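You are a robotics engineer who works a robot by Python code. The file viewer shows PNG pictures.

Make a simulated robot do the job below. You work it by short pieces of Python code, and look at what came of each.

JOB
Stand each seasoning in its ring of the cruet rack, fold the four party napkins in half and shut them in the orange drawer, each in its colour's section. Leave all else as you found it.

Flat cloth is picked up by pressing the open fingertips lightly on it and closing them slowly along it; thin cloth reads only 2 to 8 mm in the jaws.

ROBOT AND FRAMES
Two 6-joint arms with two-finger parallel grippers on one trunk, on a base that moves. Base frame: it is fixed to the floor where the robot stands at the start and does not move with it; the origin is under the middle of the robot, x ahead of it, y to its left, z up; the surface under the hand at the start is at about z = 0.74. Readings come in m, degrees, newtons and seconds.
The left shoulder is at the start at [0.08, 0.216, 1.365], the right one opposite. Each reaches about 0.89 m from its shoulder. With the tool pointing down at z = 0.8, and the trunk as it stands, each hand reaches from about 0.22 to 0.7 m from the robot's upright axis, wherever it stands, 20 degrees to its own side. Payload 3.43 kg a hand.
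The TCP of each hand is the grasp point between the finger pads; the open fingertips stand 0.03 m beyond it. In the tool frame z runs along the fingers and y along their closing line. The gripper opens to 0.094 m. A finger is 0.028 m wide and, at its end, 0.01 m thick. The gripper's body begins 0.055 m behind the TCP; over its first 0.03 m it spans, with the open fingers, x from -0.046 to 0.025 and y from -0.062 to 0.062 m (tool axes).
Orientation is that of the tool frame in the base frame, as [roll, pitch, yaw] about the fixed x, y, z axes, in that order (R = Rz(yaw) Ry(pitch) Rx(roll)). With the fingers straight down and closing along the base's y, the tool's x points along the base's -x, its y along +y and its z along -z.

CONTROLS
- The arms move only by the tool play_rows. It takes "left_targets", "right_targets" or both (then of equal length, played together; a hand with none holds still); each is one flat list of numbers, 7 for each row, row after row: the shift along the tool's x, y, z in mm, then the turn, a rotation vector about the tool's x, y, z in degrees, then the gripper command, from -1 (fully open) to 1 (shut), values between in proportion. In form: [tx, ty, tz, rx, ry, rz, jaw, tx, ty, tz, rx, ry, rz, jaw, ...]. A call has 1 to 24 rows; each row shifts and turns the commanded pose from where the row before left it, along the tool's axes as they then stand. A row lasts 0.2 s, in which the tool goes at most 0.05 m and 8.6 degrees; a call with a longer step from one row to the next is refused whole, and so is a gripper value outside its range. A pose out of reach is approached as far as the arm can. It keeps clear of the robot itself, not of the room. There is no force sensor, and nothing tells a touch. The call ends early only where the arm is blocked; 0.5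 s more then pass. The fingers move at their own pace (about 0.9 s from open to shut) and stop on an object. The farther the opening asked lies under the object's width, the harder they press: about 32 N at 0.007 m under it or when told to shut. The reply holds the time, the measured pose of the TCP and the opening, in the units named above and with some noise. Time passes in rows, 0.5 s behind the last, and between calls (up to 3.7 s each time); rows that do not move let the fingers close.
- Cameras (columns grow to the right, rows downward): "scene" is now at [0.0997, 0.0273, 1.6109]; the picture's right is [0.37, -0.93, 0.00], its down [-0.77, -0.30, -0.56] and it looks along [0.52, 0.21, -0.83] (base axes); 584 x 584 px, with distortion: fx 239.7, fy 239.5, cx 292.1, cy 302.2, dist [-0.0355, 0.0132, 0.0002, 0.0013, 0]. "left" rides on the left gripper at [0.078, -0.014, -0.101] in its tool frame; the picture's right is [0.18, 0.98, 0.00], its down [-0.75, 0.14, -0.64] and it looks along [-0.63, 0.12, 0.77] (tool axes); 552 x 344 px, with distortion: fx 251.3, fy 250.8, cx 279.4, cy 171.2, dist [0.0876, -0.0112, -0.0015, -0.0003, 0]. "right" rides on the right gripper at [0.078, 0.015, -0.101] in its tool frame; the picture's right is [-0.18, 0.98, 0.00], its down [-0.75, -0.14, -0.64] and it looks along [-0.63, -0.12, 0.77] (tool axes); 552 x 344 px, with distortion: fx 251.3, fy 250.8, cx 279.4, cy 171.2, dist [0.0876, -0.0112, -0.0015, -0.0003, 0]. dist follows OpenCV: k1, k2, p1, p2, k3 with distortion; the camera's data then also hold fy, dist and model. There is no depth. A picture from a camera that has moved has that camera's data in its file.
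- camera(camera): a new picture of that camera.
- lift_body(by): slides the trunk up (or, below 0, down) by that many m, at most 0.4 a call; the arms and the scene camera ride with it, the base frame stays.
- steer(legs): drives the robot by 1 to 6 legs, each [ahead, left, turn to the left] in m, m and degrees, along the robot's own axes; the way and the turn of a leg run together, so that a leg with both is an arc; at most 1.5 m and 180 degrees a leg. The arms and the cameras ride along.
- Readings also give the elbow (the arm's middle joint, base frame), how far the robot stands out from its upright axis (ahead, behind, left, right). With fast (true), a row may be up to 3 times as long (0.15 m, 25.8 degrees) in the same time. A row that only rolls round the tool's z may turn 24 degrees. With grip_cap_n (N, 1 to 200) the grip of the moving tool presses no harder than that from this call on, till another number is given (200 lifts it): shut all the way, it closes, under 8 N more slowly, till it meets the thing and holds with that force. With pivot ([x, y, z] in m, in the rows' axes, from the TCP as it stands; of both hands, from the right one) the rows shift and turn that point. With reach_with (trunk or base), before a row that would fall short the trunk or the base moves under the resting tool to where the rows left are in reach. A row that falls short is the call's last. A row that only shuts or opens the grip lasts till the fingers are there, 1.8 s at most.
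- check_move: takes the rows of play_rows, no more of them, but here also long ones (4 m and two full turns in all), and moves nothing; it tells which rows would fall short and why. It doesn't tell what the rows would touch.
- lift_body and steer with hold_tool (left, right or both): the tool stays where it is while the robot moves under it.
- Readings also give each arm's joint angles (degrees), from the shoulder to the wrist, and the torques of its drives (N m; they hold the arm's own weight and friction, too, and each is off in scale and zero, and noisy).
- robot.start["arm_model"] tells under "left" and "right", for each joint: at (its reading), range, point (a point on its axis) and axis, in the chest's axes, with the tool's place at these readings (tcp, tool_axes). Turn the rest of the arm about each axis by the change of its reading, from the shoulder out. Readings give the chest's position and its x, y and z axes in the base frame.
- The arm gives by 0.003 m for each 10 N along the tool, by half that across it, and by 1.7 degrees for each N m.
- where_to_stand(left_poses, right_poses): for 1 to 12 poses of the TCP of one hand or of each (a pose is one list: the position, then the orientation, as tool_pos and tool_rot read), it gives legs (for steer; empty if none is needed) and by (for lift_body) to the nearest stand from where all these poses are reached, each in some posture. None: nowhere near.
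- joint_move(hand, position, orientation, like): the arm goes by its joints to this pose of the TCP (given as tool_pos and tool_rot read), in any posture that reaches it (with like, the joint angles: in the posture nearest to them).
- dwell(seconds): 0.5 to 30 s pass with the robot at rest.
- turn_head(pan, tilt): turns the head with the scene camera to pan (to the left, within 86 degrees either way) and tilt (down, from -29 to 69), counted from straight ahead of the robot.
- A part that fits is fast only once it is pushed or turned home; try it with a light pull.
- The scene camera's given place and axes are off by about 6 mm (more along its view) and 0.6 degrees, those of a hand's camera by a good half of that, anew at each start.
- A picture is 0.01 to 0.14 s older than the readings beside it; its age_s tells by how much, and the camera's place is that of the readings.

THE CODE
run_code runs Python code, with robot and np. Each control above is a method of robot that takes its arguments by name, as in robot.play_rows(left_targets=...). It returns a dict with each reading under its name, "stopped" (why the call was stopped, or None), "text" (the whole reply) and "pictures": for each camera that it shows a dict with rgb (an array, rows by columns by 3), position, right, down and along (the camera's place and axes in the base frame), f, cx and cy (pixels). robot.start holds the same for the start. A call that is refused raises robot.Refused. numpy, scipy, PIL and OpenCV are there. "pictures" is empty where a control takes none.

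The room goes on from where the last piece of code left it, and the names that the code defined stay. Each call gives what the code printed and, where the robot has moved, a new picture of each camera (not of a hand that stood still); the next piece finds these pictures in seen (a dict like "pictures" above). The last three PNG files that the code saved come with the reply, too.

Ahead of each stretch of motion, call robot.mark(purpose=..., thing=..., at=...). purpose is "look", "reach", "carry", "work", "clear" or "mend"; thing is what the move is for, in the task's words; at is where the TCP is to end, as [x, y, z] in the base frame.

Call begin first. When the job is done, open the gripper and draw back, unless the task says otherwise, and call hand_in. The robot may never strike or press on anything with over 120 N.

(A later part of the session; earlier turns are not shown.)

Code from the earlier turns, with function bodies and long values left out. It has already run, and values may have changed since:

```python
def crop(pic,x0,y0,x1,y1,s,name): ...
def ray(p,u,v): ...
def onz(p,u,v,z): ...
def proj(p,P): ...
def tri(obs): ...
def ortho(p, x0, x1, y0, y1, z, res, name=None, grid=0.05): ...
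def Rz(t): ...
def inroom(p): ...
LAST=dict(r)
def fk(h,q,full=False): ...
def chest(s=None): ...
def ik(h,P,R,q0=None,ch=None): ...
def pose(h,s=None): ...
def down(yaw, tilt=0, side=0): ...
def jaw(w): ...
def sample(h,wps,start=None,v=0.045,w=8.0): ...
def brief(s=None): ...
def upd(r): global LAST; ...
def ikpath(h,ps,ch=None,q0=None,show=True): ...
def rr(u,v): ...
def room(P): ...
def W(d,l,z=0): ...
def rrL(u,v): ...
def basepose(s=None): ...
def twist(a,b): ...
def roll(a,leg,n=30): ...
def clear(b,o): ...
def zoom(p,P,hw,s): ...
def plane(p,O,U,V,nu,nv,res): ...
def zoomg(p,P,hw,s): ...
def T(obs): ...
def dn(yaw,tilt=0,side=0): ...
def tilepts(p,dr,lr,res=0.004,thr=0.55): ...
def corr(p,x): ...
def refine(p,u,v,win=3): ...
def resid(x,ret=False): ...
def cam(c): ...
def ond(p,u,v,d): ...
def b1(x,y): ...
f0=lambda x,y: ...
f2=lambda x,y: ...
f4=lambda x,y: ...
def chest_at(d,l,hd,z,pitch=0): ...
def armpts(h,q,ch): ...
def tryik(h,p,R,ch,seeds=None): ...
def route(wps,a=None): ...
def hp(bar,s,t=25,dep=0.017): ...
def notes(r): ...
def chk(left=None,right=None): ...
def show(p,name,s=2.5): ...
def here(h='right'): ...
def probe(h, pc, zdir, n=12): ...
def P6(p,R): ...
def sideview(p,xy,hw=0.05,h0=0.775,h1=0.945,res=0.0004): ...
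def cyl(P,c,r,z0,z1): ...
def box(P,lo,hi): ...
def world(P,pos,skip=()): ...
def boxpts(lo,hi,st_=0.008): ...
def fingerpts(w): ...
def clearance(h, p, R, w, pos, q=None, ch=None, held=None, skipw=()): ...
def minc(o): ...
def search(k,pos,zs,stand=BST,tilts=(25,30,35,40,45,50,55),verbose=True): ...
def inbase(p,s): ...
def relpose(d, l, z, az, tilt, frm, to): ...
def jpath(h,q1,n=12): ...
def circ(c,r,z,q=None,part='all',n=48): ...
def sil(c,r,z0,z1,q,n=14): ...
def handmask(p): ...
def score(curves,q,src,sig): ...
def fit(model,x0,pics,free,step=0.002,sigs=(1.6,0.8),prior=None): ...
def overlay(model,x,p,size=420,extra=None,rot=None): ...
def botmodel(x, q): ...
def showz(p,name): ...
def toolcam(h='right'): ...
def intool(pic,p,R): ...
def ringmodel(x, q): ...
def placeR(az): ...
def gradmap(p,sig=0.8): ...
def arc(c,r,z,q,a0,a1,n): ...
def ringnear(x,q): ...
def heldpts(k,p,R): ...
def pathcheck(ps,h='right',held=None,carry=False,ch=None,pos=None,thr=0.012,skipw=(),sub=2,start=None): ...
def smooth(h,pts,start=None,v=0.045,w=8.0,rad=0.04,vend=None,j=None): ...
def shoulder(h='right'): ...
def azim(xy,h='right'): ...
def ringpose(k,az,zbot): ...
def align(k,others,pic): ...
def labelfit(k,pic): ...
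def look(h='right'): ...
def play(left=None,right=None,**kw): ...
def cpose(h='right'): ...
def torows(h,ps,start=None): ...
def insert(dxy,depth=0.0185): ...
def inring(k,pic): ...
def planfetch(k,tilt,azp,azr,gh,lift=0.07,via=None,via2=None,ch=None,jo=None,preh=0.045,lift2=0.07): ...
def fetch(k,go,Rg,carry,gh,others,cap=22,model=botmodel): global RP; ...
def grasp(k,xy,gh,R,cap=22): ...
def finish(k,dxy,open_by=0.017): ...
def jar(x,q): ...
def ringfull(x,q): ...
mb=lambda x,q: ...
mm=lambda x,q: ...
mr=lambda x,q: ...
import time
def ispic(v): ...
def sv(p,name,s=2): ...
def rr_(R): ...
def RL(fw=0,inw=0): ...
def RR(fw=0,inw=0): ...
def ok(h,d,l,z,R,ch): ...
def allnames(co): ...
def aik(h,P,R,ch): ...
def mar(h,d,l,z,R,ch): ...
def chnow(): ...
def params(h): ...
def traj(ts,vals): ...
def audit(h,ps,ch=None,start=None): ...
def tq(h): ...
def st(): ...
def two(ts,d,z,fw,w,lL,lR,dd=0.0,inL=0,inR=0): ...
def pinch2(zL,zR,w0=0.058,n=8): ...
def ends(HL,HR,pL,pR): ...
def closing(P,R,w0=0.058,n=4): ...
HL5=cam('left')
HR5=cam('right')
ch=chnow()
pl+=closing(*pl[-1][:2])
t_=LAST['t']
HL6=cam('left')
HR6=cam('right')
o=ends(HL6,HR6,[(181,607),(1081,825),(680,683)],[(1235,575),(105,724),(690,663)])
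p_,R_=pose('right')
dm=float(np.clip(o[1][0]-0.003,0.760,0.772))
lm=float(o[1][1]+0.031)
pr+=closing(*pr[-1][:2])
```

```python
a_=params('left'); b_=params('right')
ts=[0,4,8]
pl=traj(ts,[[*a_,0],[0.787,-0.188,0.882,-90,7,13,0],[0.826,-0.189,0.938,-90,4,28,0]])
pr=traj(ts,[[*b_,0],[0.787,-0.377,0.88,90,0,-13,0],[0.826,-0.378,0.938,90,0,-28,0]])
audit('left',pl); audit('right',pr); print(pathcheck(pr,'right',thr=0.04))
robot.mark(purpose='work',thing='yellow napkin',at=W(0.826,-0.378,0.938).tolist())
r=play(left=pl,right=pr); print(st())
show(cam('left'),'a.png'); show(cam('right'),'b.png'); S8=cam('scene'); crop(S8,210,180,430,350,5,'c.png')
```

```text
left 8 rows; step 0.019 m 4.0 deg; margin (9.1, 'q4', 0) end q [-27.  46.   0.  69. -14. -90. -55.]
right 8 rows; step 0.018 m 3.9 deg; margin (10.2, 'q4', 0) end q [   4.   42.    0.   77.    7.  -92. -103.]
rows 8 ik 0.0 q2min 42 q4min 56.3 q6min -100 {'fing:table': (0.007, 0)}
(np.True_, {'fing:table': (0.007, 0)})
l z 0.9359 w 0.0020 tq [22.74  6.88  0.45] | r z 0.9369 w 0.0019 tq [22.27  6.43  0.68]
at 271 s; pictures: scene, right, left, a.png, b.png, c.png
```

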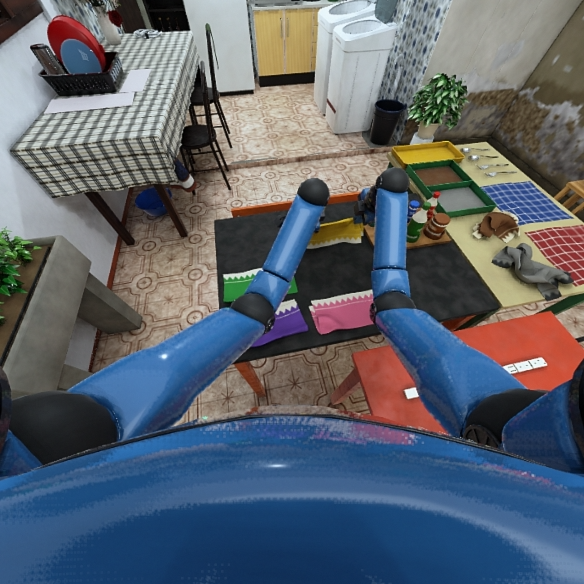

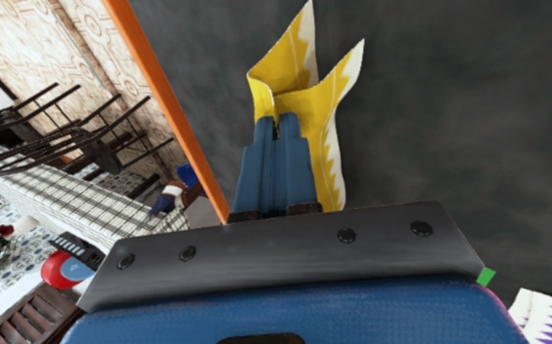

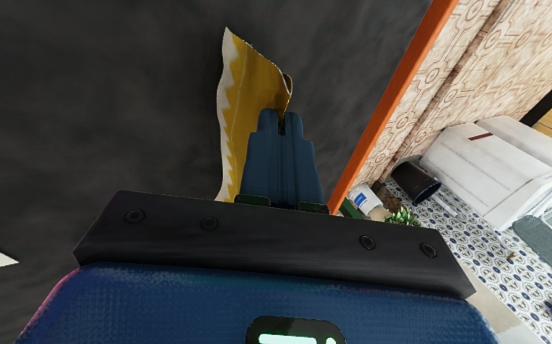

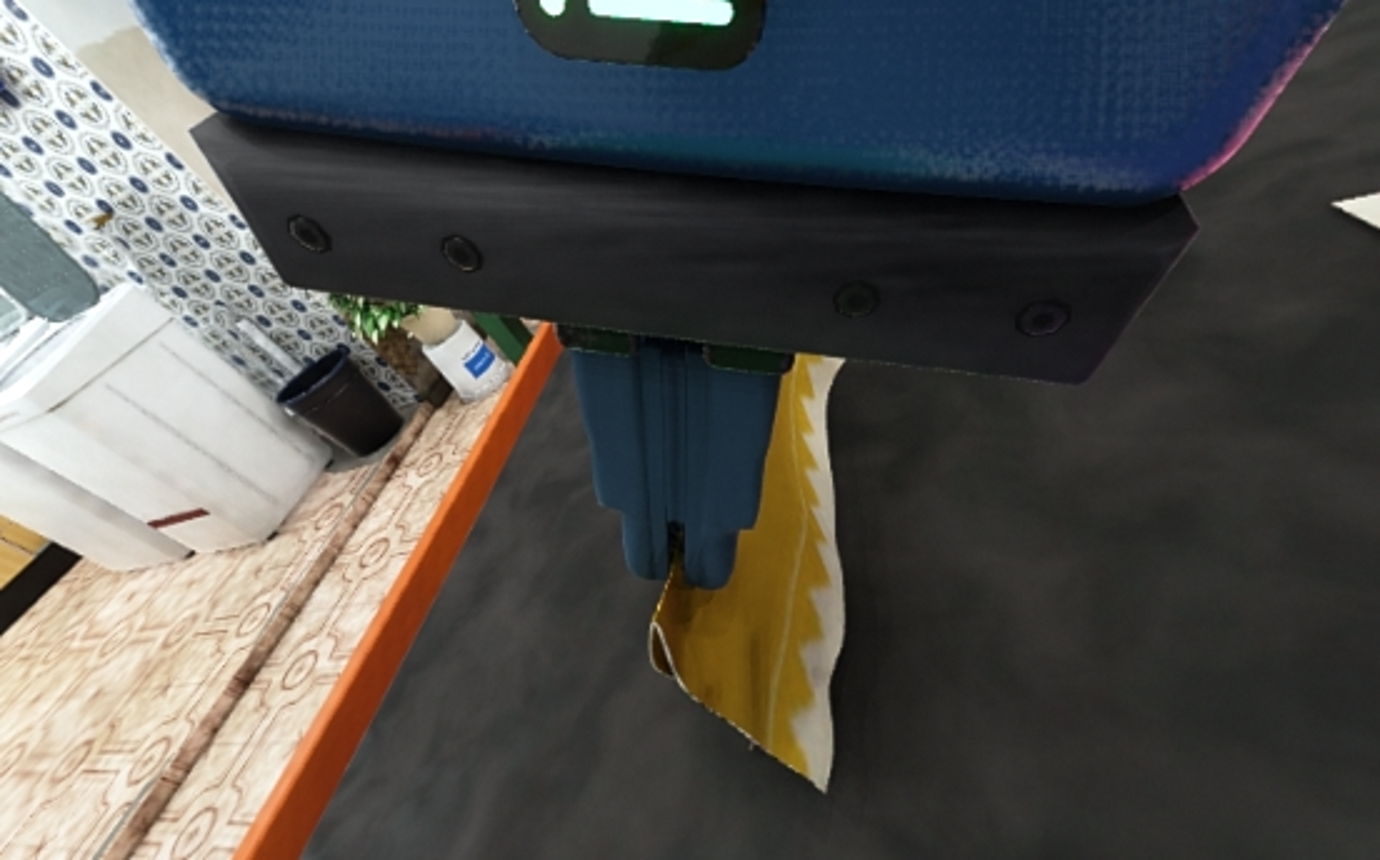

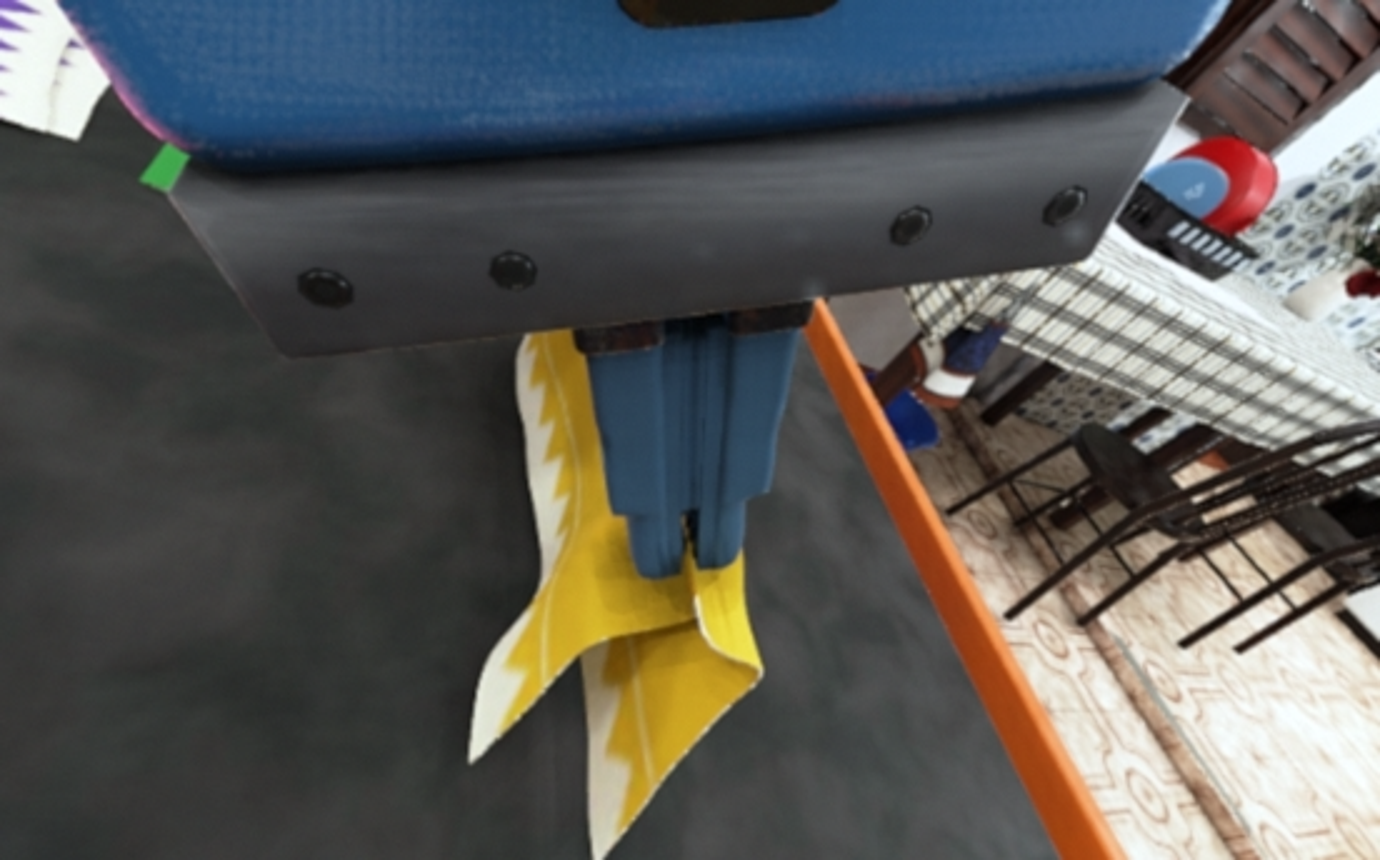

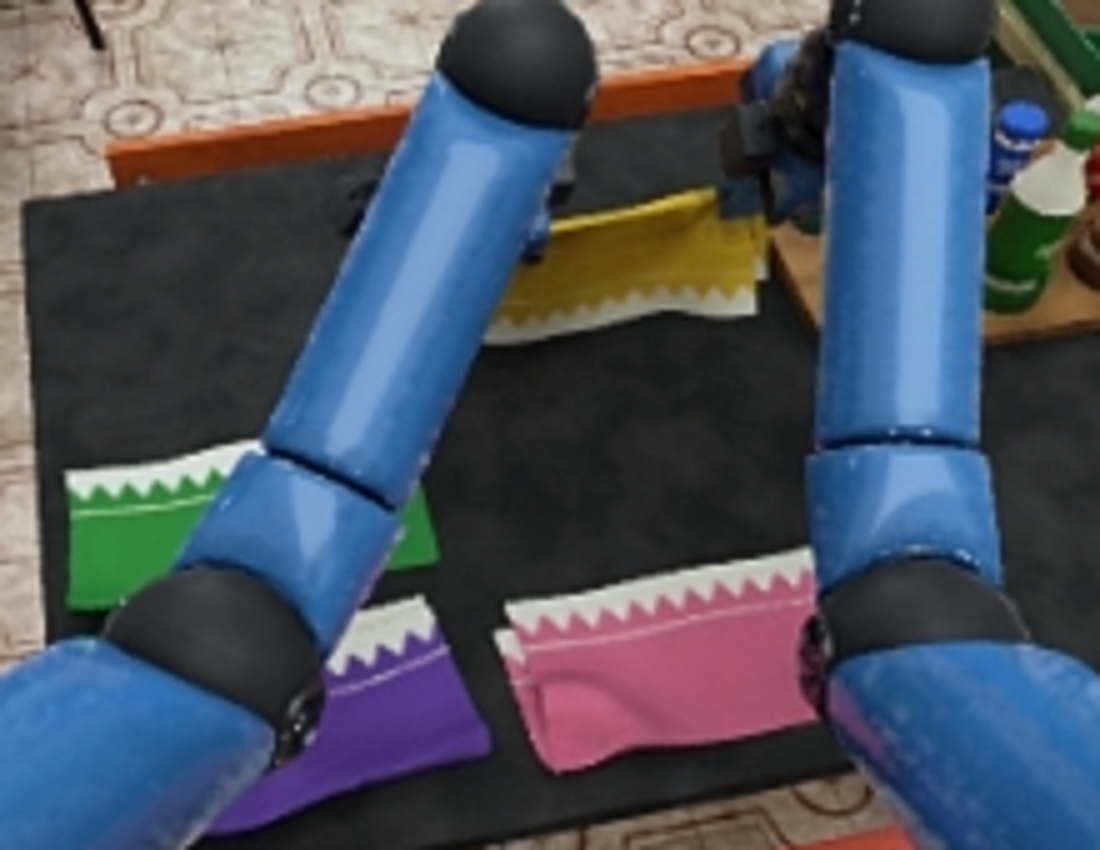

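```python
a_=params('left'); b_=params('right')
ts=[0,3,8,12]
pl=traj(ts,[[*a_,0],[0.802,-0.189,0.911,-90,3,27,0],[0.722,-0.188,0.848,-90,1,24,0],[0.670,-0.188,0.831,-90,0,22,0]])
pr=traj(ts,[[*b_,0],[0.802,-0.378,0.911,90,0,-27,0],[0.722,-0.379,0.848,90,0,-24,0],[0.670,-0.379,0.830,90,0,-22,0]])
audit('left',pl); audit('right',pr)
robot.mark(purpose='work',thing='yellow napkin',at=W(0.67,-0.379,0.83).tolist())
r=play(left=pl,right=pr); print(st())
HL6=cam('left'); HR6=cam('right'); show(HL6,'a.png'); show(HR6,'b.png'); S8=cam('scene'); ortho(inroom(S8),0.42,0.92,-0.5,0.2,0.793,0.0006,'c.png',0.05);
```

```text
left 12 rows; step 0.023 m 0.8 deg; margin (17.3, 'q6', 11) end q [-38.  26.   0.  87. -17. -98. -45.]
right 12 rows; step 0.023 m 0.7 deg; margin (18.0, 'q6', 11) end q [   9.   16.    0.  101.    7.  -97. -108.]
l z 0.8293 w 0.0020 tq [15.95  6.84 -0.31] | r z 0.8296 w 0.0019 tq [15.28  6.39  0.85]
at 274 s; pictures: scene, right, left, a.png, b.png, c.png
```

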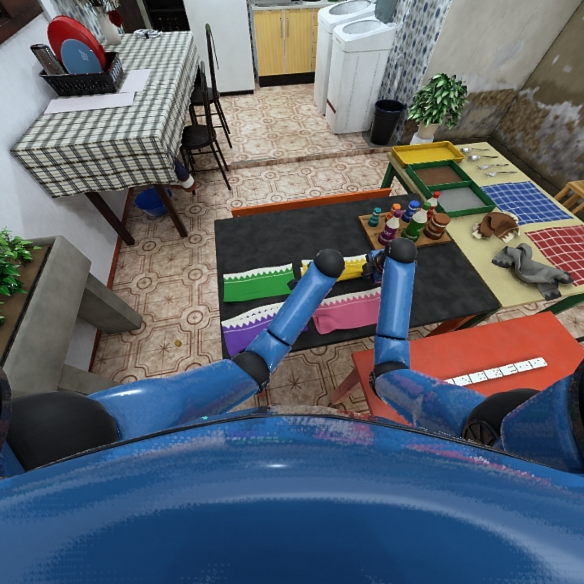

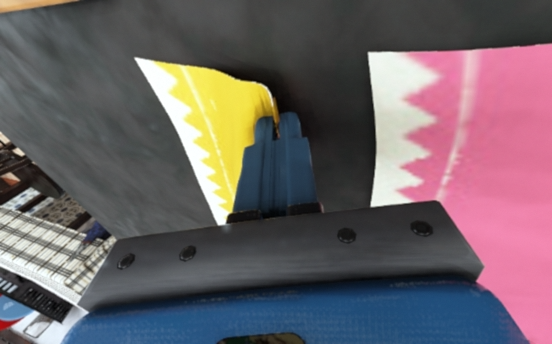

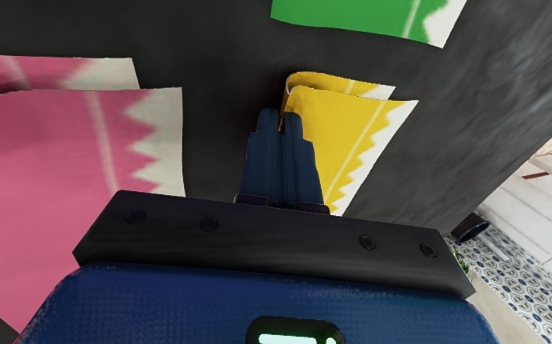

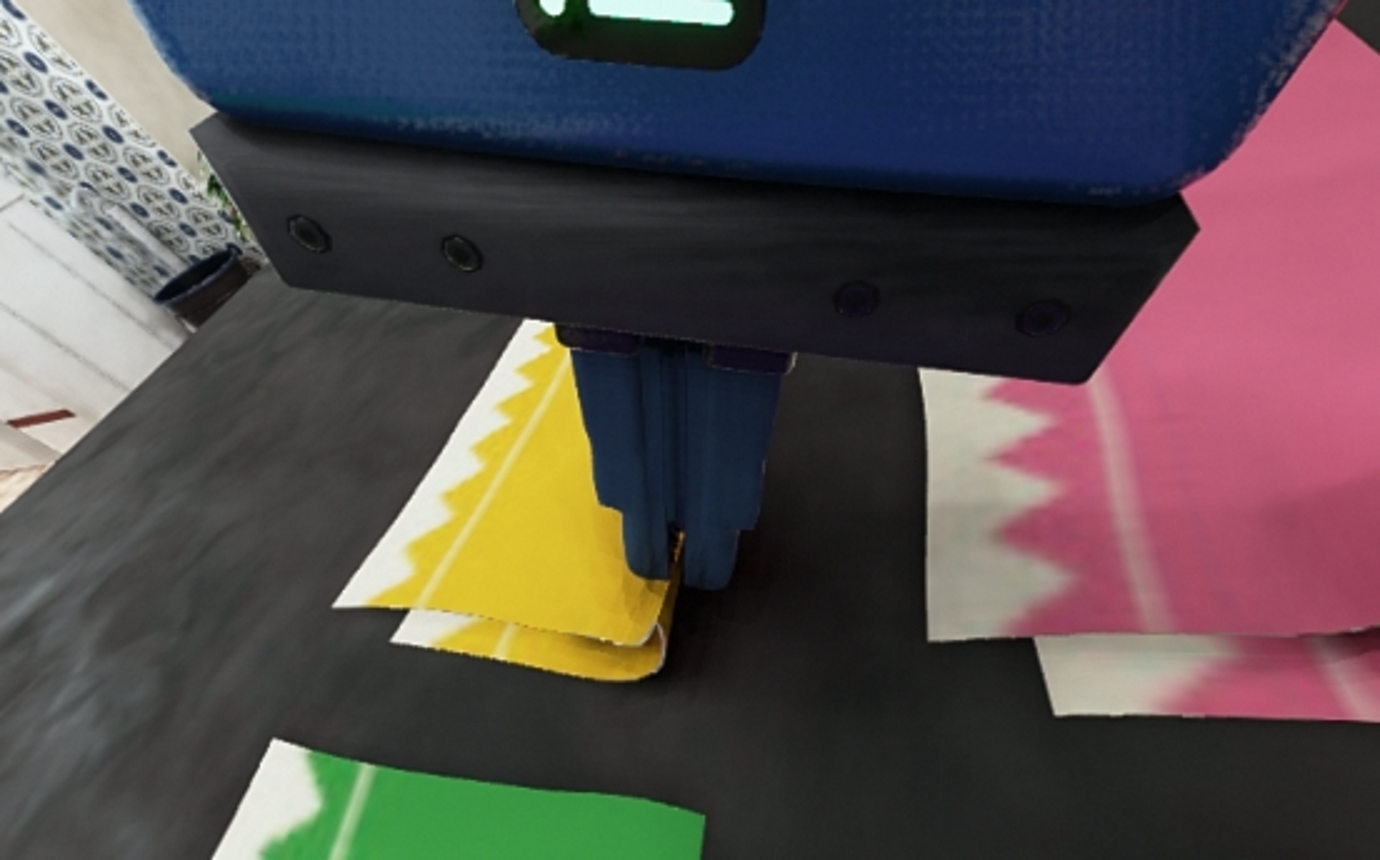

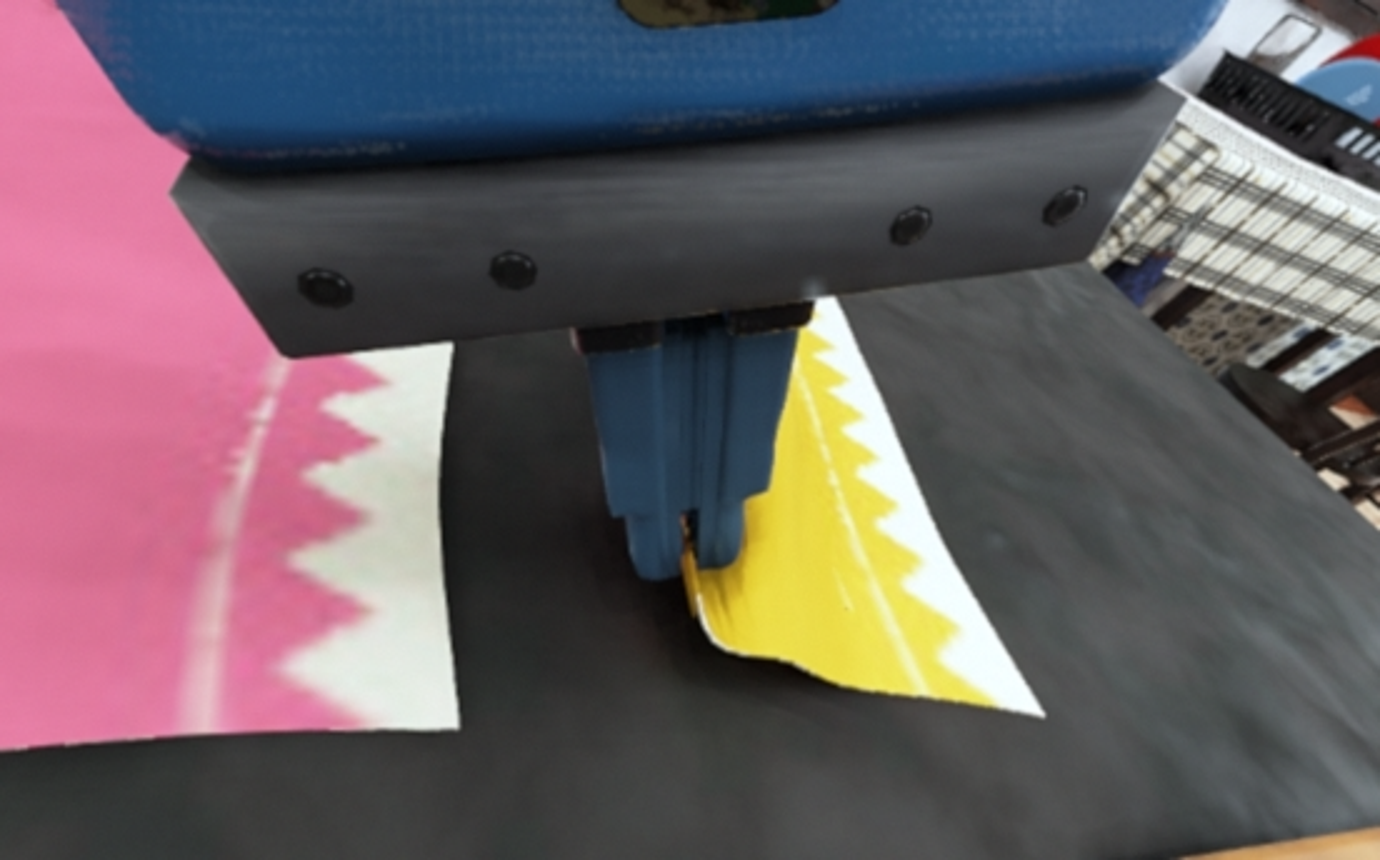

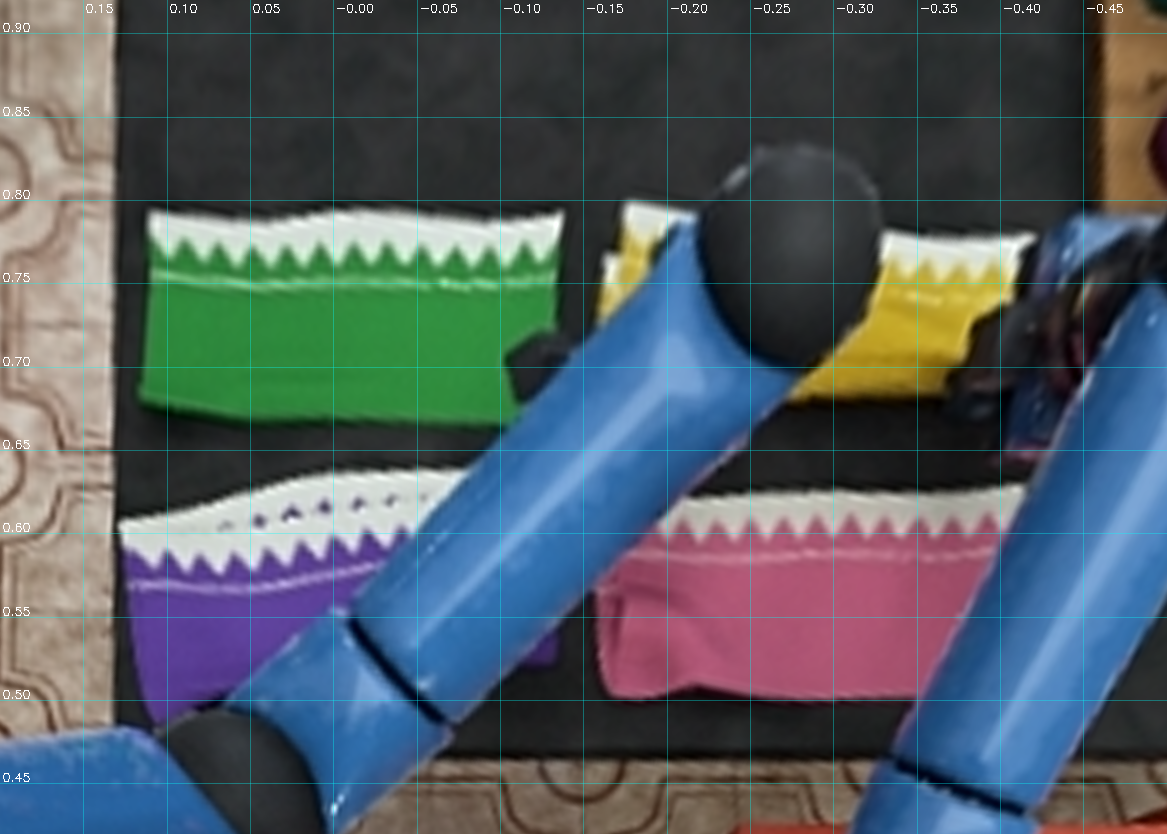

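```python
robot.mark(purpose='clear',thing='yellow napkin',at=W(0.655,-0.379,0.865).tolist())
ts=[0,1,4,7]
pl=traj(ts,[[*params('left'),0],[*params('left'),0.03],[0.654,-0.188,0.842,-90,0,18,0.034],[0.690,-0.19,0.862,-90,3,12,0.02]])
pr=traj(ts,[[*params('right'),0],[*params('right'),0.03],[0.654,-0.379,0.842,90,0,-18,0.034],[0.655,-0.379,0.868,90,0,-18,0.05]])
audit('left',pl); audit('right',pr)
r=play(left=pl,right=pr); print(st())
HL6=cam('left'); HR6=cam('right'); show(HL6,'a.png'); show(HR6,'b.png'); S8=cam('scene'); ortho(inroom(S8),0.42,0.92,-0.5,0.2,0.793,0.0006,'c.png',0.05);
```

```text
left 7 rows; step 0.020 m 2.7 deg; margin (10.1, 'q6', 6) end q [ -33.   33.    0.   83.   -6. -105.  -48.]
right 7 rows; step 0.010 m 1.9 deg; margin (7.1, 'q6', 6) end q [   9.   19.    0.  106.    6. -108. -107.]
l z 0.8602 w 0.0209 tq [19.37  7.02  0.31] | r z 0.8660 w 0.0494 tq [15.71  5.61  0.49]
at 277 s; pictures: scene, right, left, a.png, b.png, c.png
```

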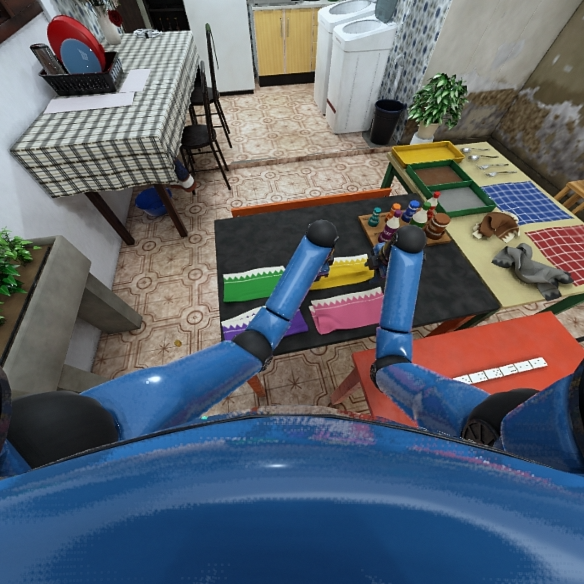

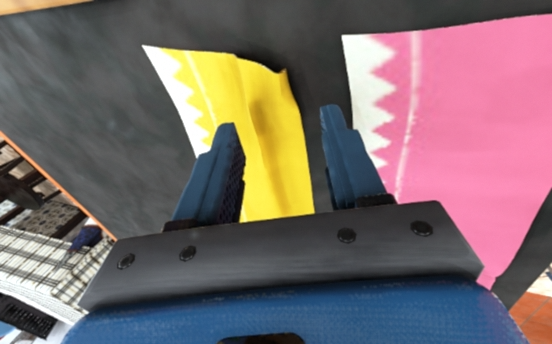

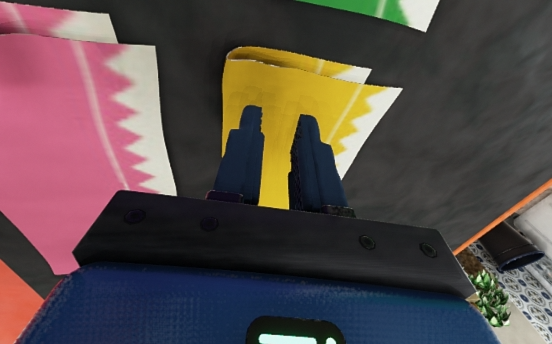

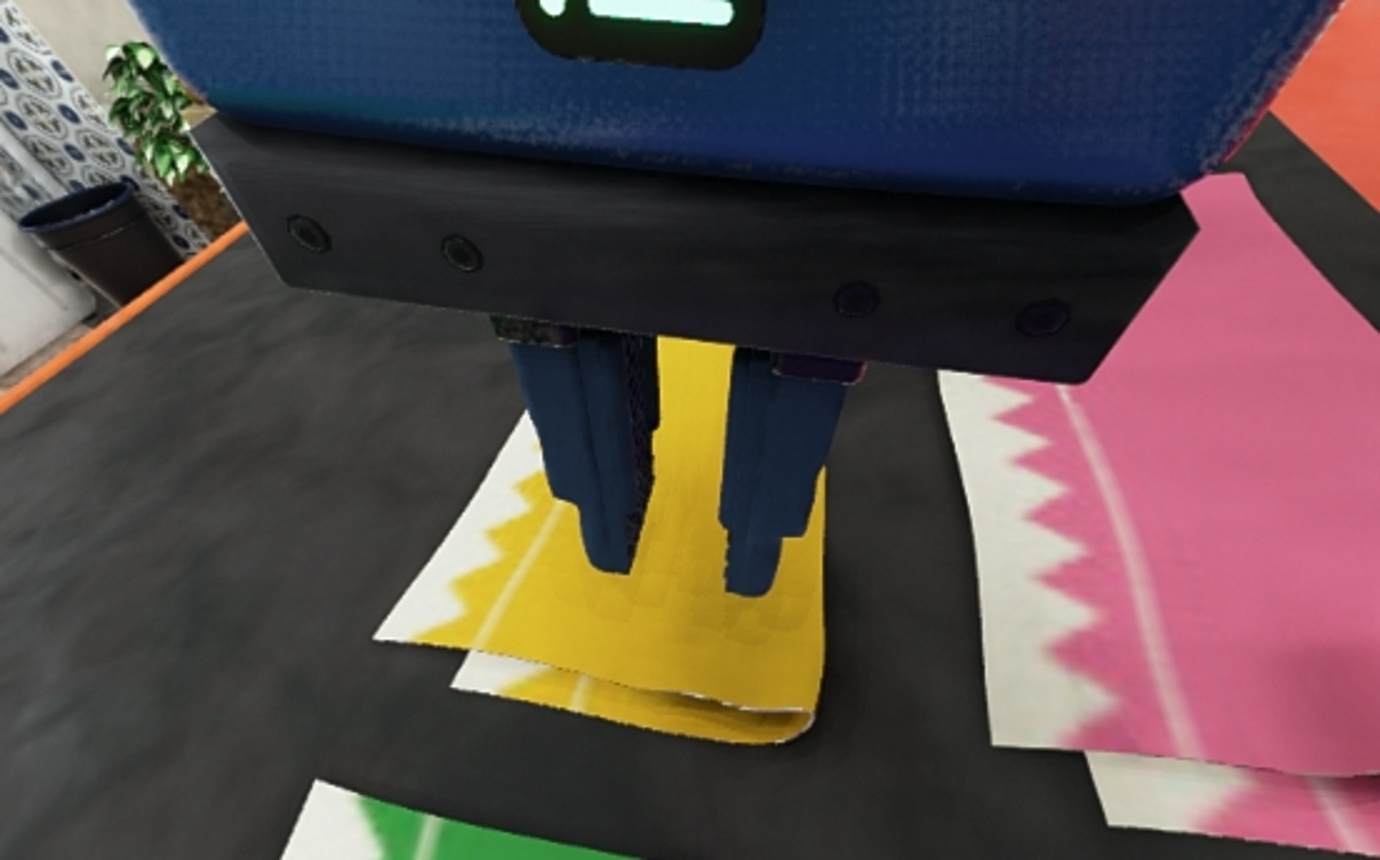

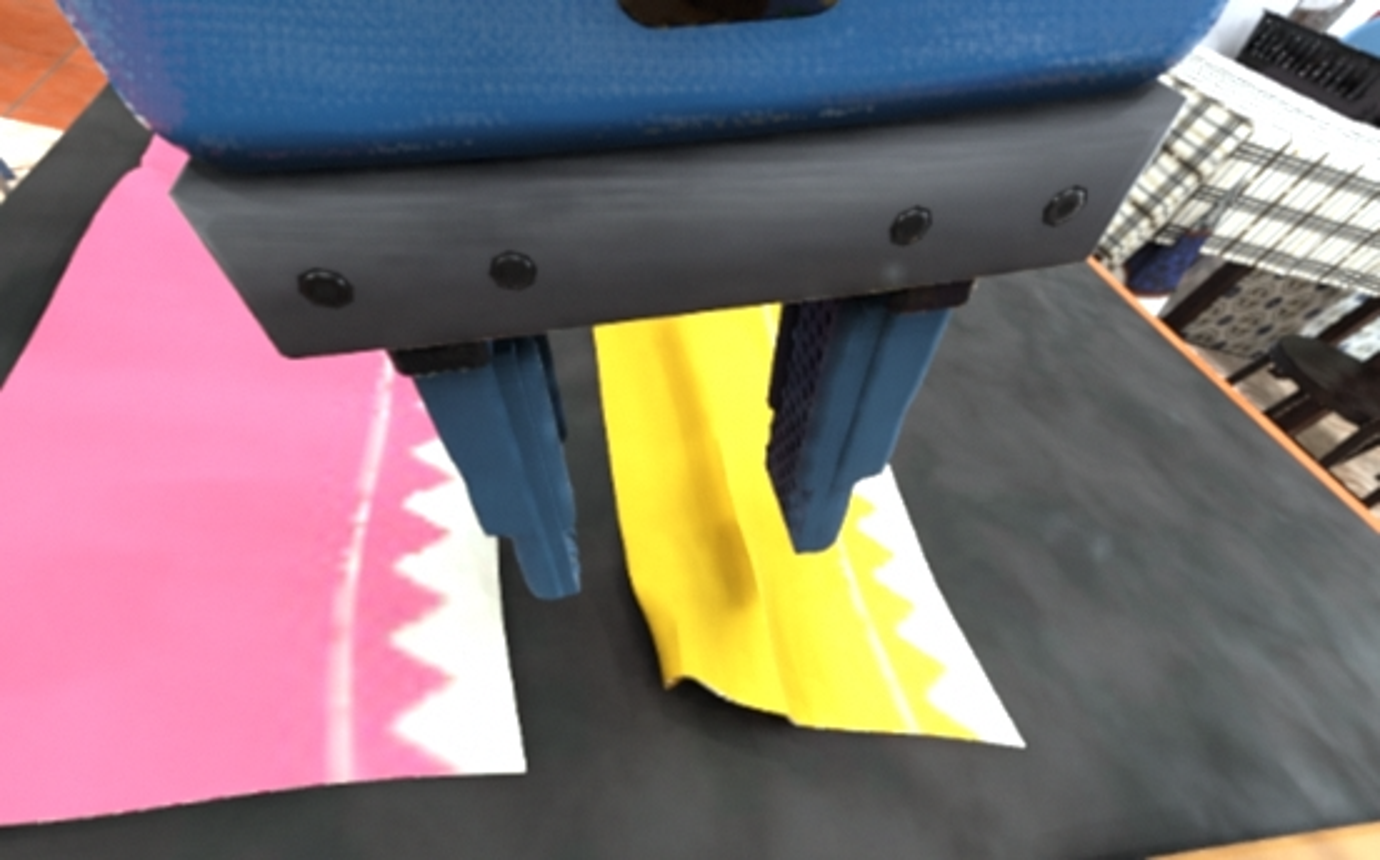

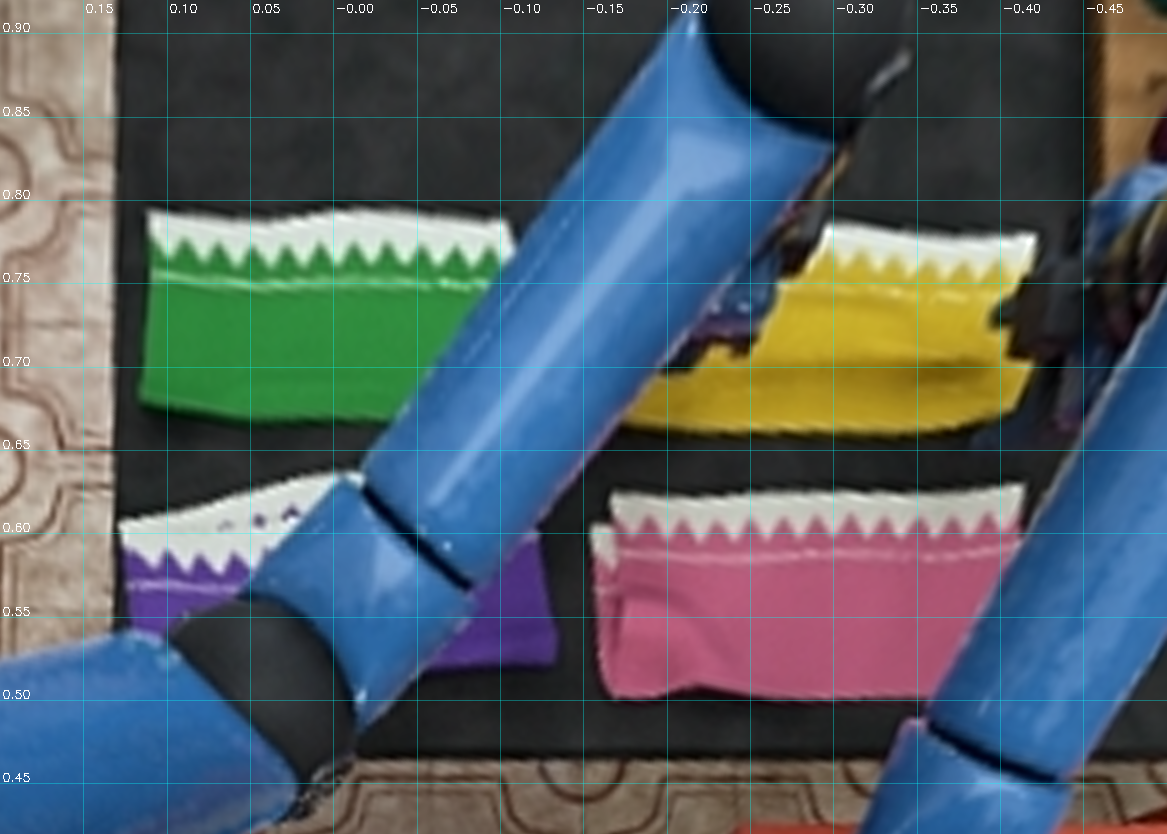

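```python
robot.mark(purpose='work',thing='yellow napkin',at=W(0.683,-0.192,0.822).tolist())
pl=traj([0,3,4,8,9,12],[[*params('left'),0.02],[0.705,-0.197,0.825,-90,2,8,0.008],[0.705,-0.197,0.8215,-90,2,8,0.008],[0.681,-0.191,0.8215,-90,2,8,0.008],[0.681,-0.191,0.828,-90,2,8,0.008],[0.686,-0.18,0.865,-90,3,12,0.008]])
audit('left',pl)
r=play(left=pl); print(st())
HL6=cam('left'); show(HL6,'a.png'); S8=cam('scene'); ortho(inroom(S8),0.42,0.92,-0.5,0.2,0.793,0.0006,'c.png',0.05);
```

```text
left 12 rows; step 0.019 m 2.1 deg; margin (8.5, 'q6', 11) end q [ -33.   32.    0.   86.   -6. -106.  -49.]
l z 0.8653 w 0.0080 tq [19.73  6.46  0.23] | r z 0.8669 w 0.0494 tq [14.99  5.93  0.5 ]
at 280 s; pictures: scene, left, a.png, c.png
```

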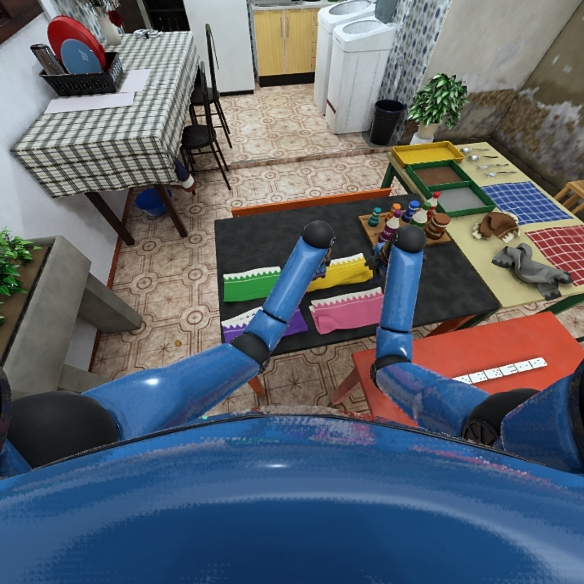

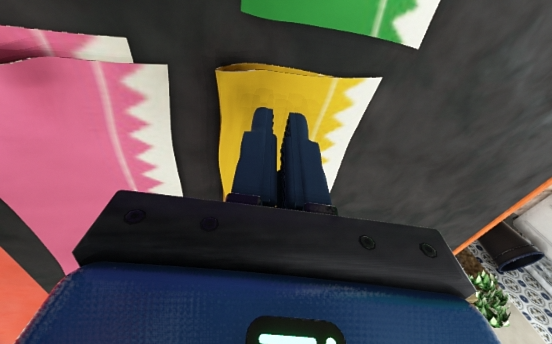

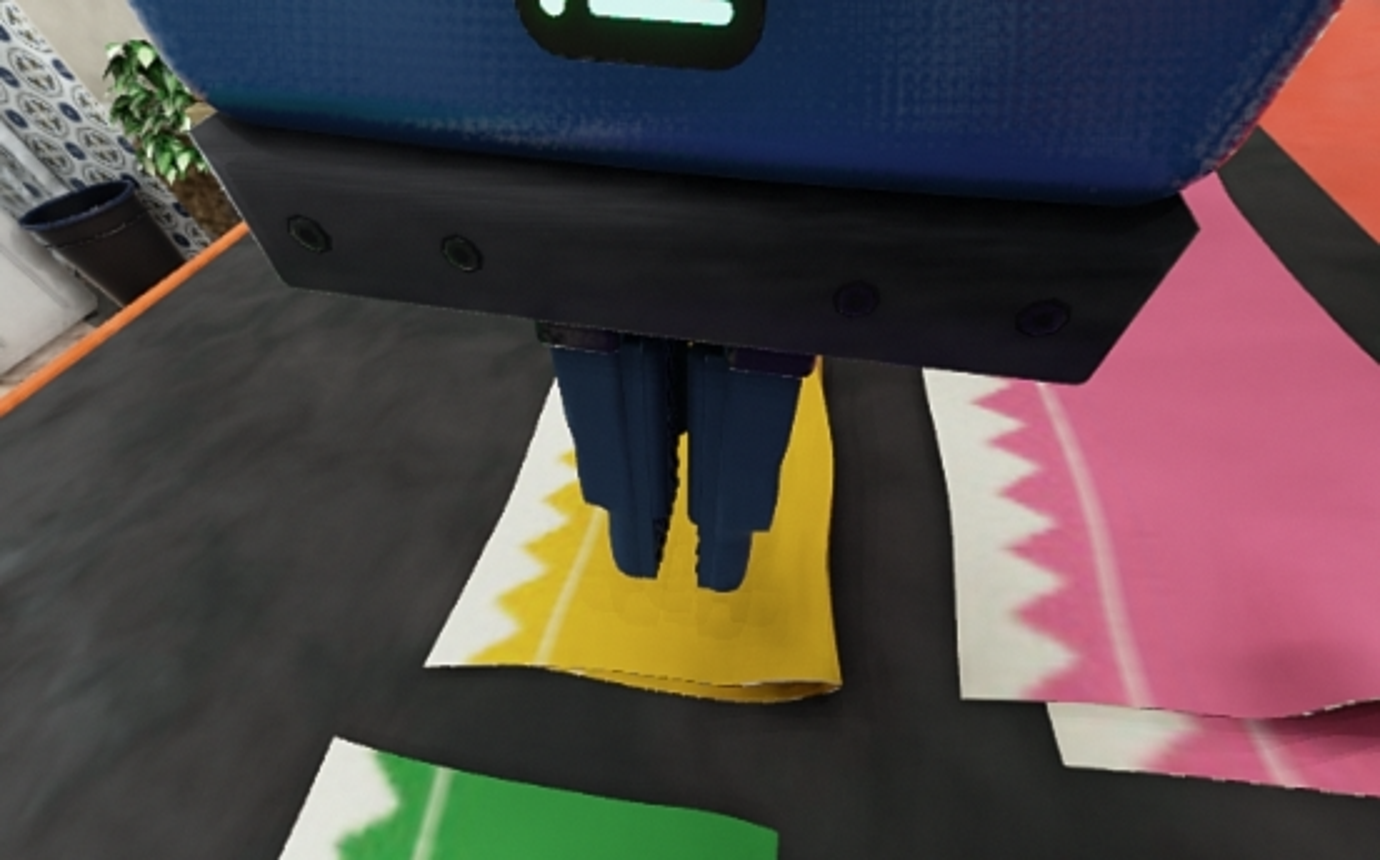

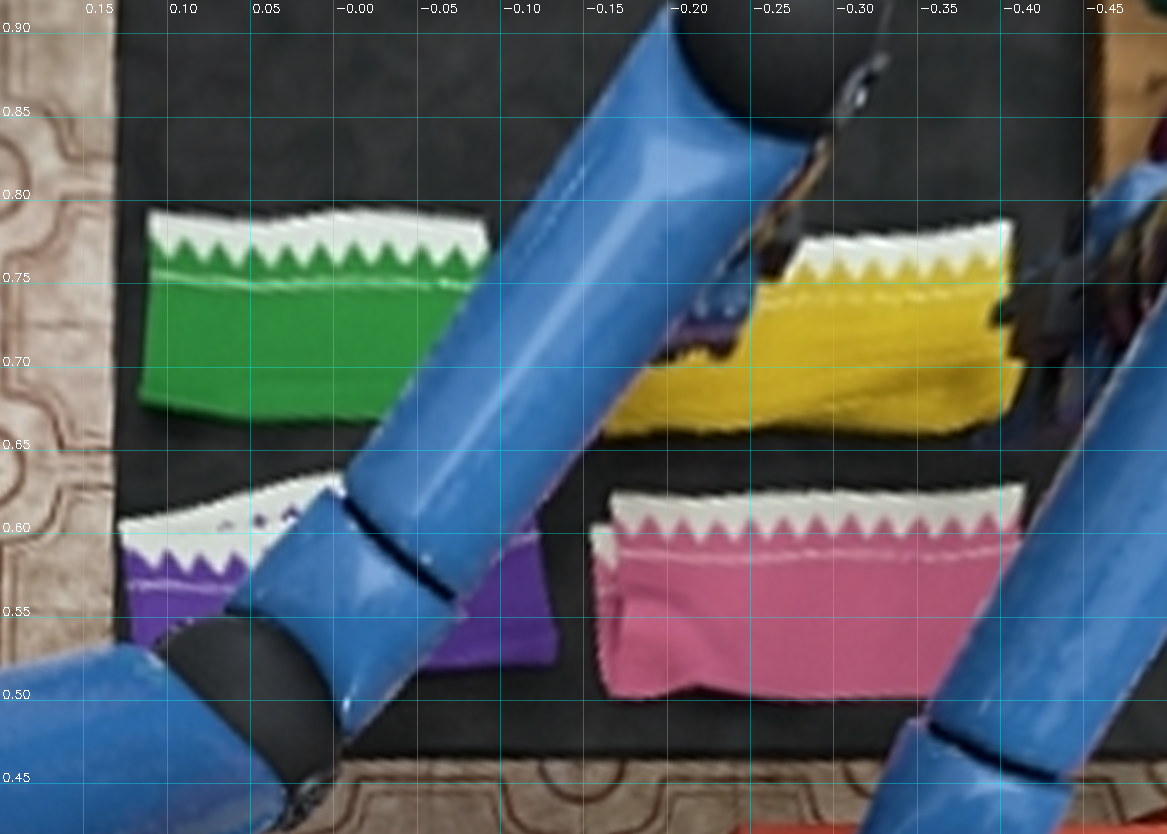

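```python
def simulate(c,mu,Ltop,vmax,open0=0.10,open1=0.27,L=0.24,N=13,drag=0.5,T=2.2,dt=2e-4,floor0=0.05,keep=False):
    """batch 2-D chain; table edge at x=0, floor z=0, table top z=0.12; returns final nodes"""
    c,mu,Ltop,vmax,open0,open1=[np.array(a,float) for a in np.broadcast_arrays(c,mu,Ltop,vmax,open0,open1)]
    B=len(c); h=L/N; H=0.12; g=9.81; s=np.arange(N+1)*h
    X=np.zeros((B,N+1,2))
    for b in range(B):
        for i,si in enumerate(s):
            t=si-Ltop[b]
            X[b,i]=(t+0.003,H+0.003) if t<0 else ((0.003,H+0.003-t) if t<H else (0.003+t-H,0.003))
    V=np.zeros_like(X); k=g*c**3/h**2   # hinge torque per unit node mass
    t0=0.5; D=open1-open0; Tm=np.abs(D)*1.6/vmax; xprev=open0.copy(); frames=[]; pre=None
    r=0.0015
    for n in range(int(T/dt)):
        t=n*dt; u=np.clip((t-t0)/Tm,0,1); xd=open0+D*(u*u*(3-2*u)); dx=xd-xprev; xprev=xd
        e=np.diff(X,axis=1); ln=np.linalg.norm(e,axis=2,keepdims=True); e=e/ln; nrm=np.stack([-e[...,1],e[...,0]],-1)
        sn=e[:,:-1,0]*e[:,1:,1]-e[:,:-1,1]*e[:,1:,0]
        w=((V[:,1:]-V[:,:-1])*nrm).sum(-1)/h; M=(k[:,None]*sn+2e-5*(w[:,1:]-w[:,:-1]))[...,None]/h
        F=np.zeros_like(X); F[...,1]=-g; F-=drag*V*(8 if t<t0-0.1 else 1)
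        F[:,2:]-=M*nrm[:,1:]; F[:,1:-1]+=M*nrm[:,1:]+M*nrm[:,:-1]; F[:,:-2]-=M*nrm[:,:-1]
        V+=F*dt; X0=X.copy(); X=X+V*dt
        for o in (0,1):
            a=X[:,o:N:2]; b_=X[:,o+1:N+1:2]; d=b_-a; l=np.linalg.norm(d,axis=2,keepdims=True); cr=0.5*(l-h)*d/l; a+=cr; b_-=cr
        m=mu[:,None]
        pen=np.maximum(r-X[...,1],0); X[...,1]+=pen; sl=X[...,0]-X0[...,0]-dx[:,None]; X[...,0]-=np.clip(sl,-m*pen,m*pen)
        X[...,0]=np.where(X[...,1]<0.084,np.minimum(X[...,0],(xd-0.02)[:,None]-r),X[...,0])
        ins=(X[...,0]<0)&(X[...,1]<H+r)&(X[...,1]>H-0.004); pen=np.where(ins,H+r-X[...,1],0); X[...,1]+=pen; sl=X[...,0]-X0[...,0]; X[...,0]-=np.clip(sl,-m*pen,m*pen)
        ins=(X[...,0]<r)&(X[...,0]>-0.004)&(X[...,1]<H-0.004)&(X[...,1]>H-0.03); X[...,0]=np.where(ins,r,X[...,0])
        for C in (np.array([-0.002,H-0.002]),np.array([-0.002,H-0.028])):
            a=X[:,:-1]; b_=X[:,1:]; d=b_-a; u_=np.clip(((C-a)*d).sum(-1)/(d*d).sum(-1),0,1)[...,None]; q=a+u_*d-C; dist=np.linalg.norm(q,axis=2,keepdims=True)
            pen=np.maximum(0.002+r-dist,0); nn=q/dist; tt=np.stack([-nn[...,1],nn[...,0]],-1)
            mv=(((1-u_)*(a-X0[:,:-1])+u_*(b_-X0[:,1:]))*tt).sum(-1,keepdims=True)
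            cor=(pen*nn-np.clip(mv,-m[...,None]*pen,m[...,None]*pen)*tt)/(u_**2+(1-u_)**2)
            X[:,:-1]+=(1-u_)*cor; X[:,1:]+=u_*cor
        V=(X-X0)/dt
        if pre is None and t>=t0: pre=X.copy()
        if keep and n%int(0.05/dt)==0: frames.append((X.copy(),xd.copy()))
    return pre,X,frames
import itertools
G=np.array(list(itertools.product([0.010,0.016,0.024],[0.4,0.7,1.0],[0.03,0.045,0.06,0.075],[0.15,0.3,0.5,0.7])))
t_=time.time(); pre,Xf,_=simulate(G[:,0],G[:,1],G[:,2],G[:,3],T=3.0); print(time.time()-t_)
i=0
for c_ in [0.010,0.016,0.024]:
    for mu_ in [0.4,0.7,1.0]:
        row=[]
        for Lt in [0.03,0.045,0.06,0.075]:
            o=[]
            for v_ in range(4):
                stay=pre[i,0,1]>0.11; top=Xf[i,:,1].max()>0.1
                o.append('  x' if not stay else ('  T' if top else '%3d'%(1000*(Xf[i,-1,0]-Xf[i,0,0])))); i+=1
            row.append(' '.join(o))
        print(c_,mu_,' | '.join(row))
```

```text
57.069557905197144
0.01 0.4   T   T   T   T |   T   T   T   T |   x   x   x   x |   x   x   x   x
0.01 0.7   T   T   T   T |   T   T   T   T |   x   x   x   x |  55  55  67  55
0.01 1.0   T   T   T   T |   T   T   T   T |   T   T   T   T |   T   T   T   T
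0.016 0.4   T   T   T   T |   T   T   T   T |   x   x   x   x | -92 -92 -55 -55
0.016 0.7   T   T   T   T |   T   T   T   T |   x   x   x   x |  18  -1  18  53
0.016 1.0   T   T   T   T |   T   T   T   T |   x   x   x   x |   T   T   T   T
0.024 0.4   T   T   T   T |   T   T   T   T |   x   x   x   x | -55  18  18  92
0.024 0.7   T   T   T   T |   T   T   T   T |   x   x   x   x | -129 -129 -92 -92
0.024 1.0   T   T   T   T |   T   T   T   T |   x   x   x   x |   T   T   T   T
at 280 s; pictures: none, as the robot has not moved
```

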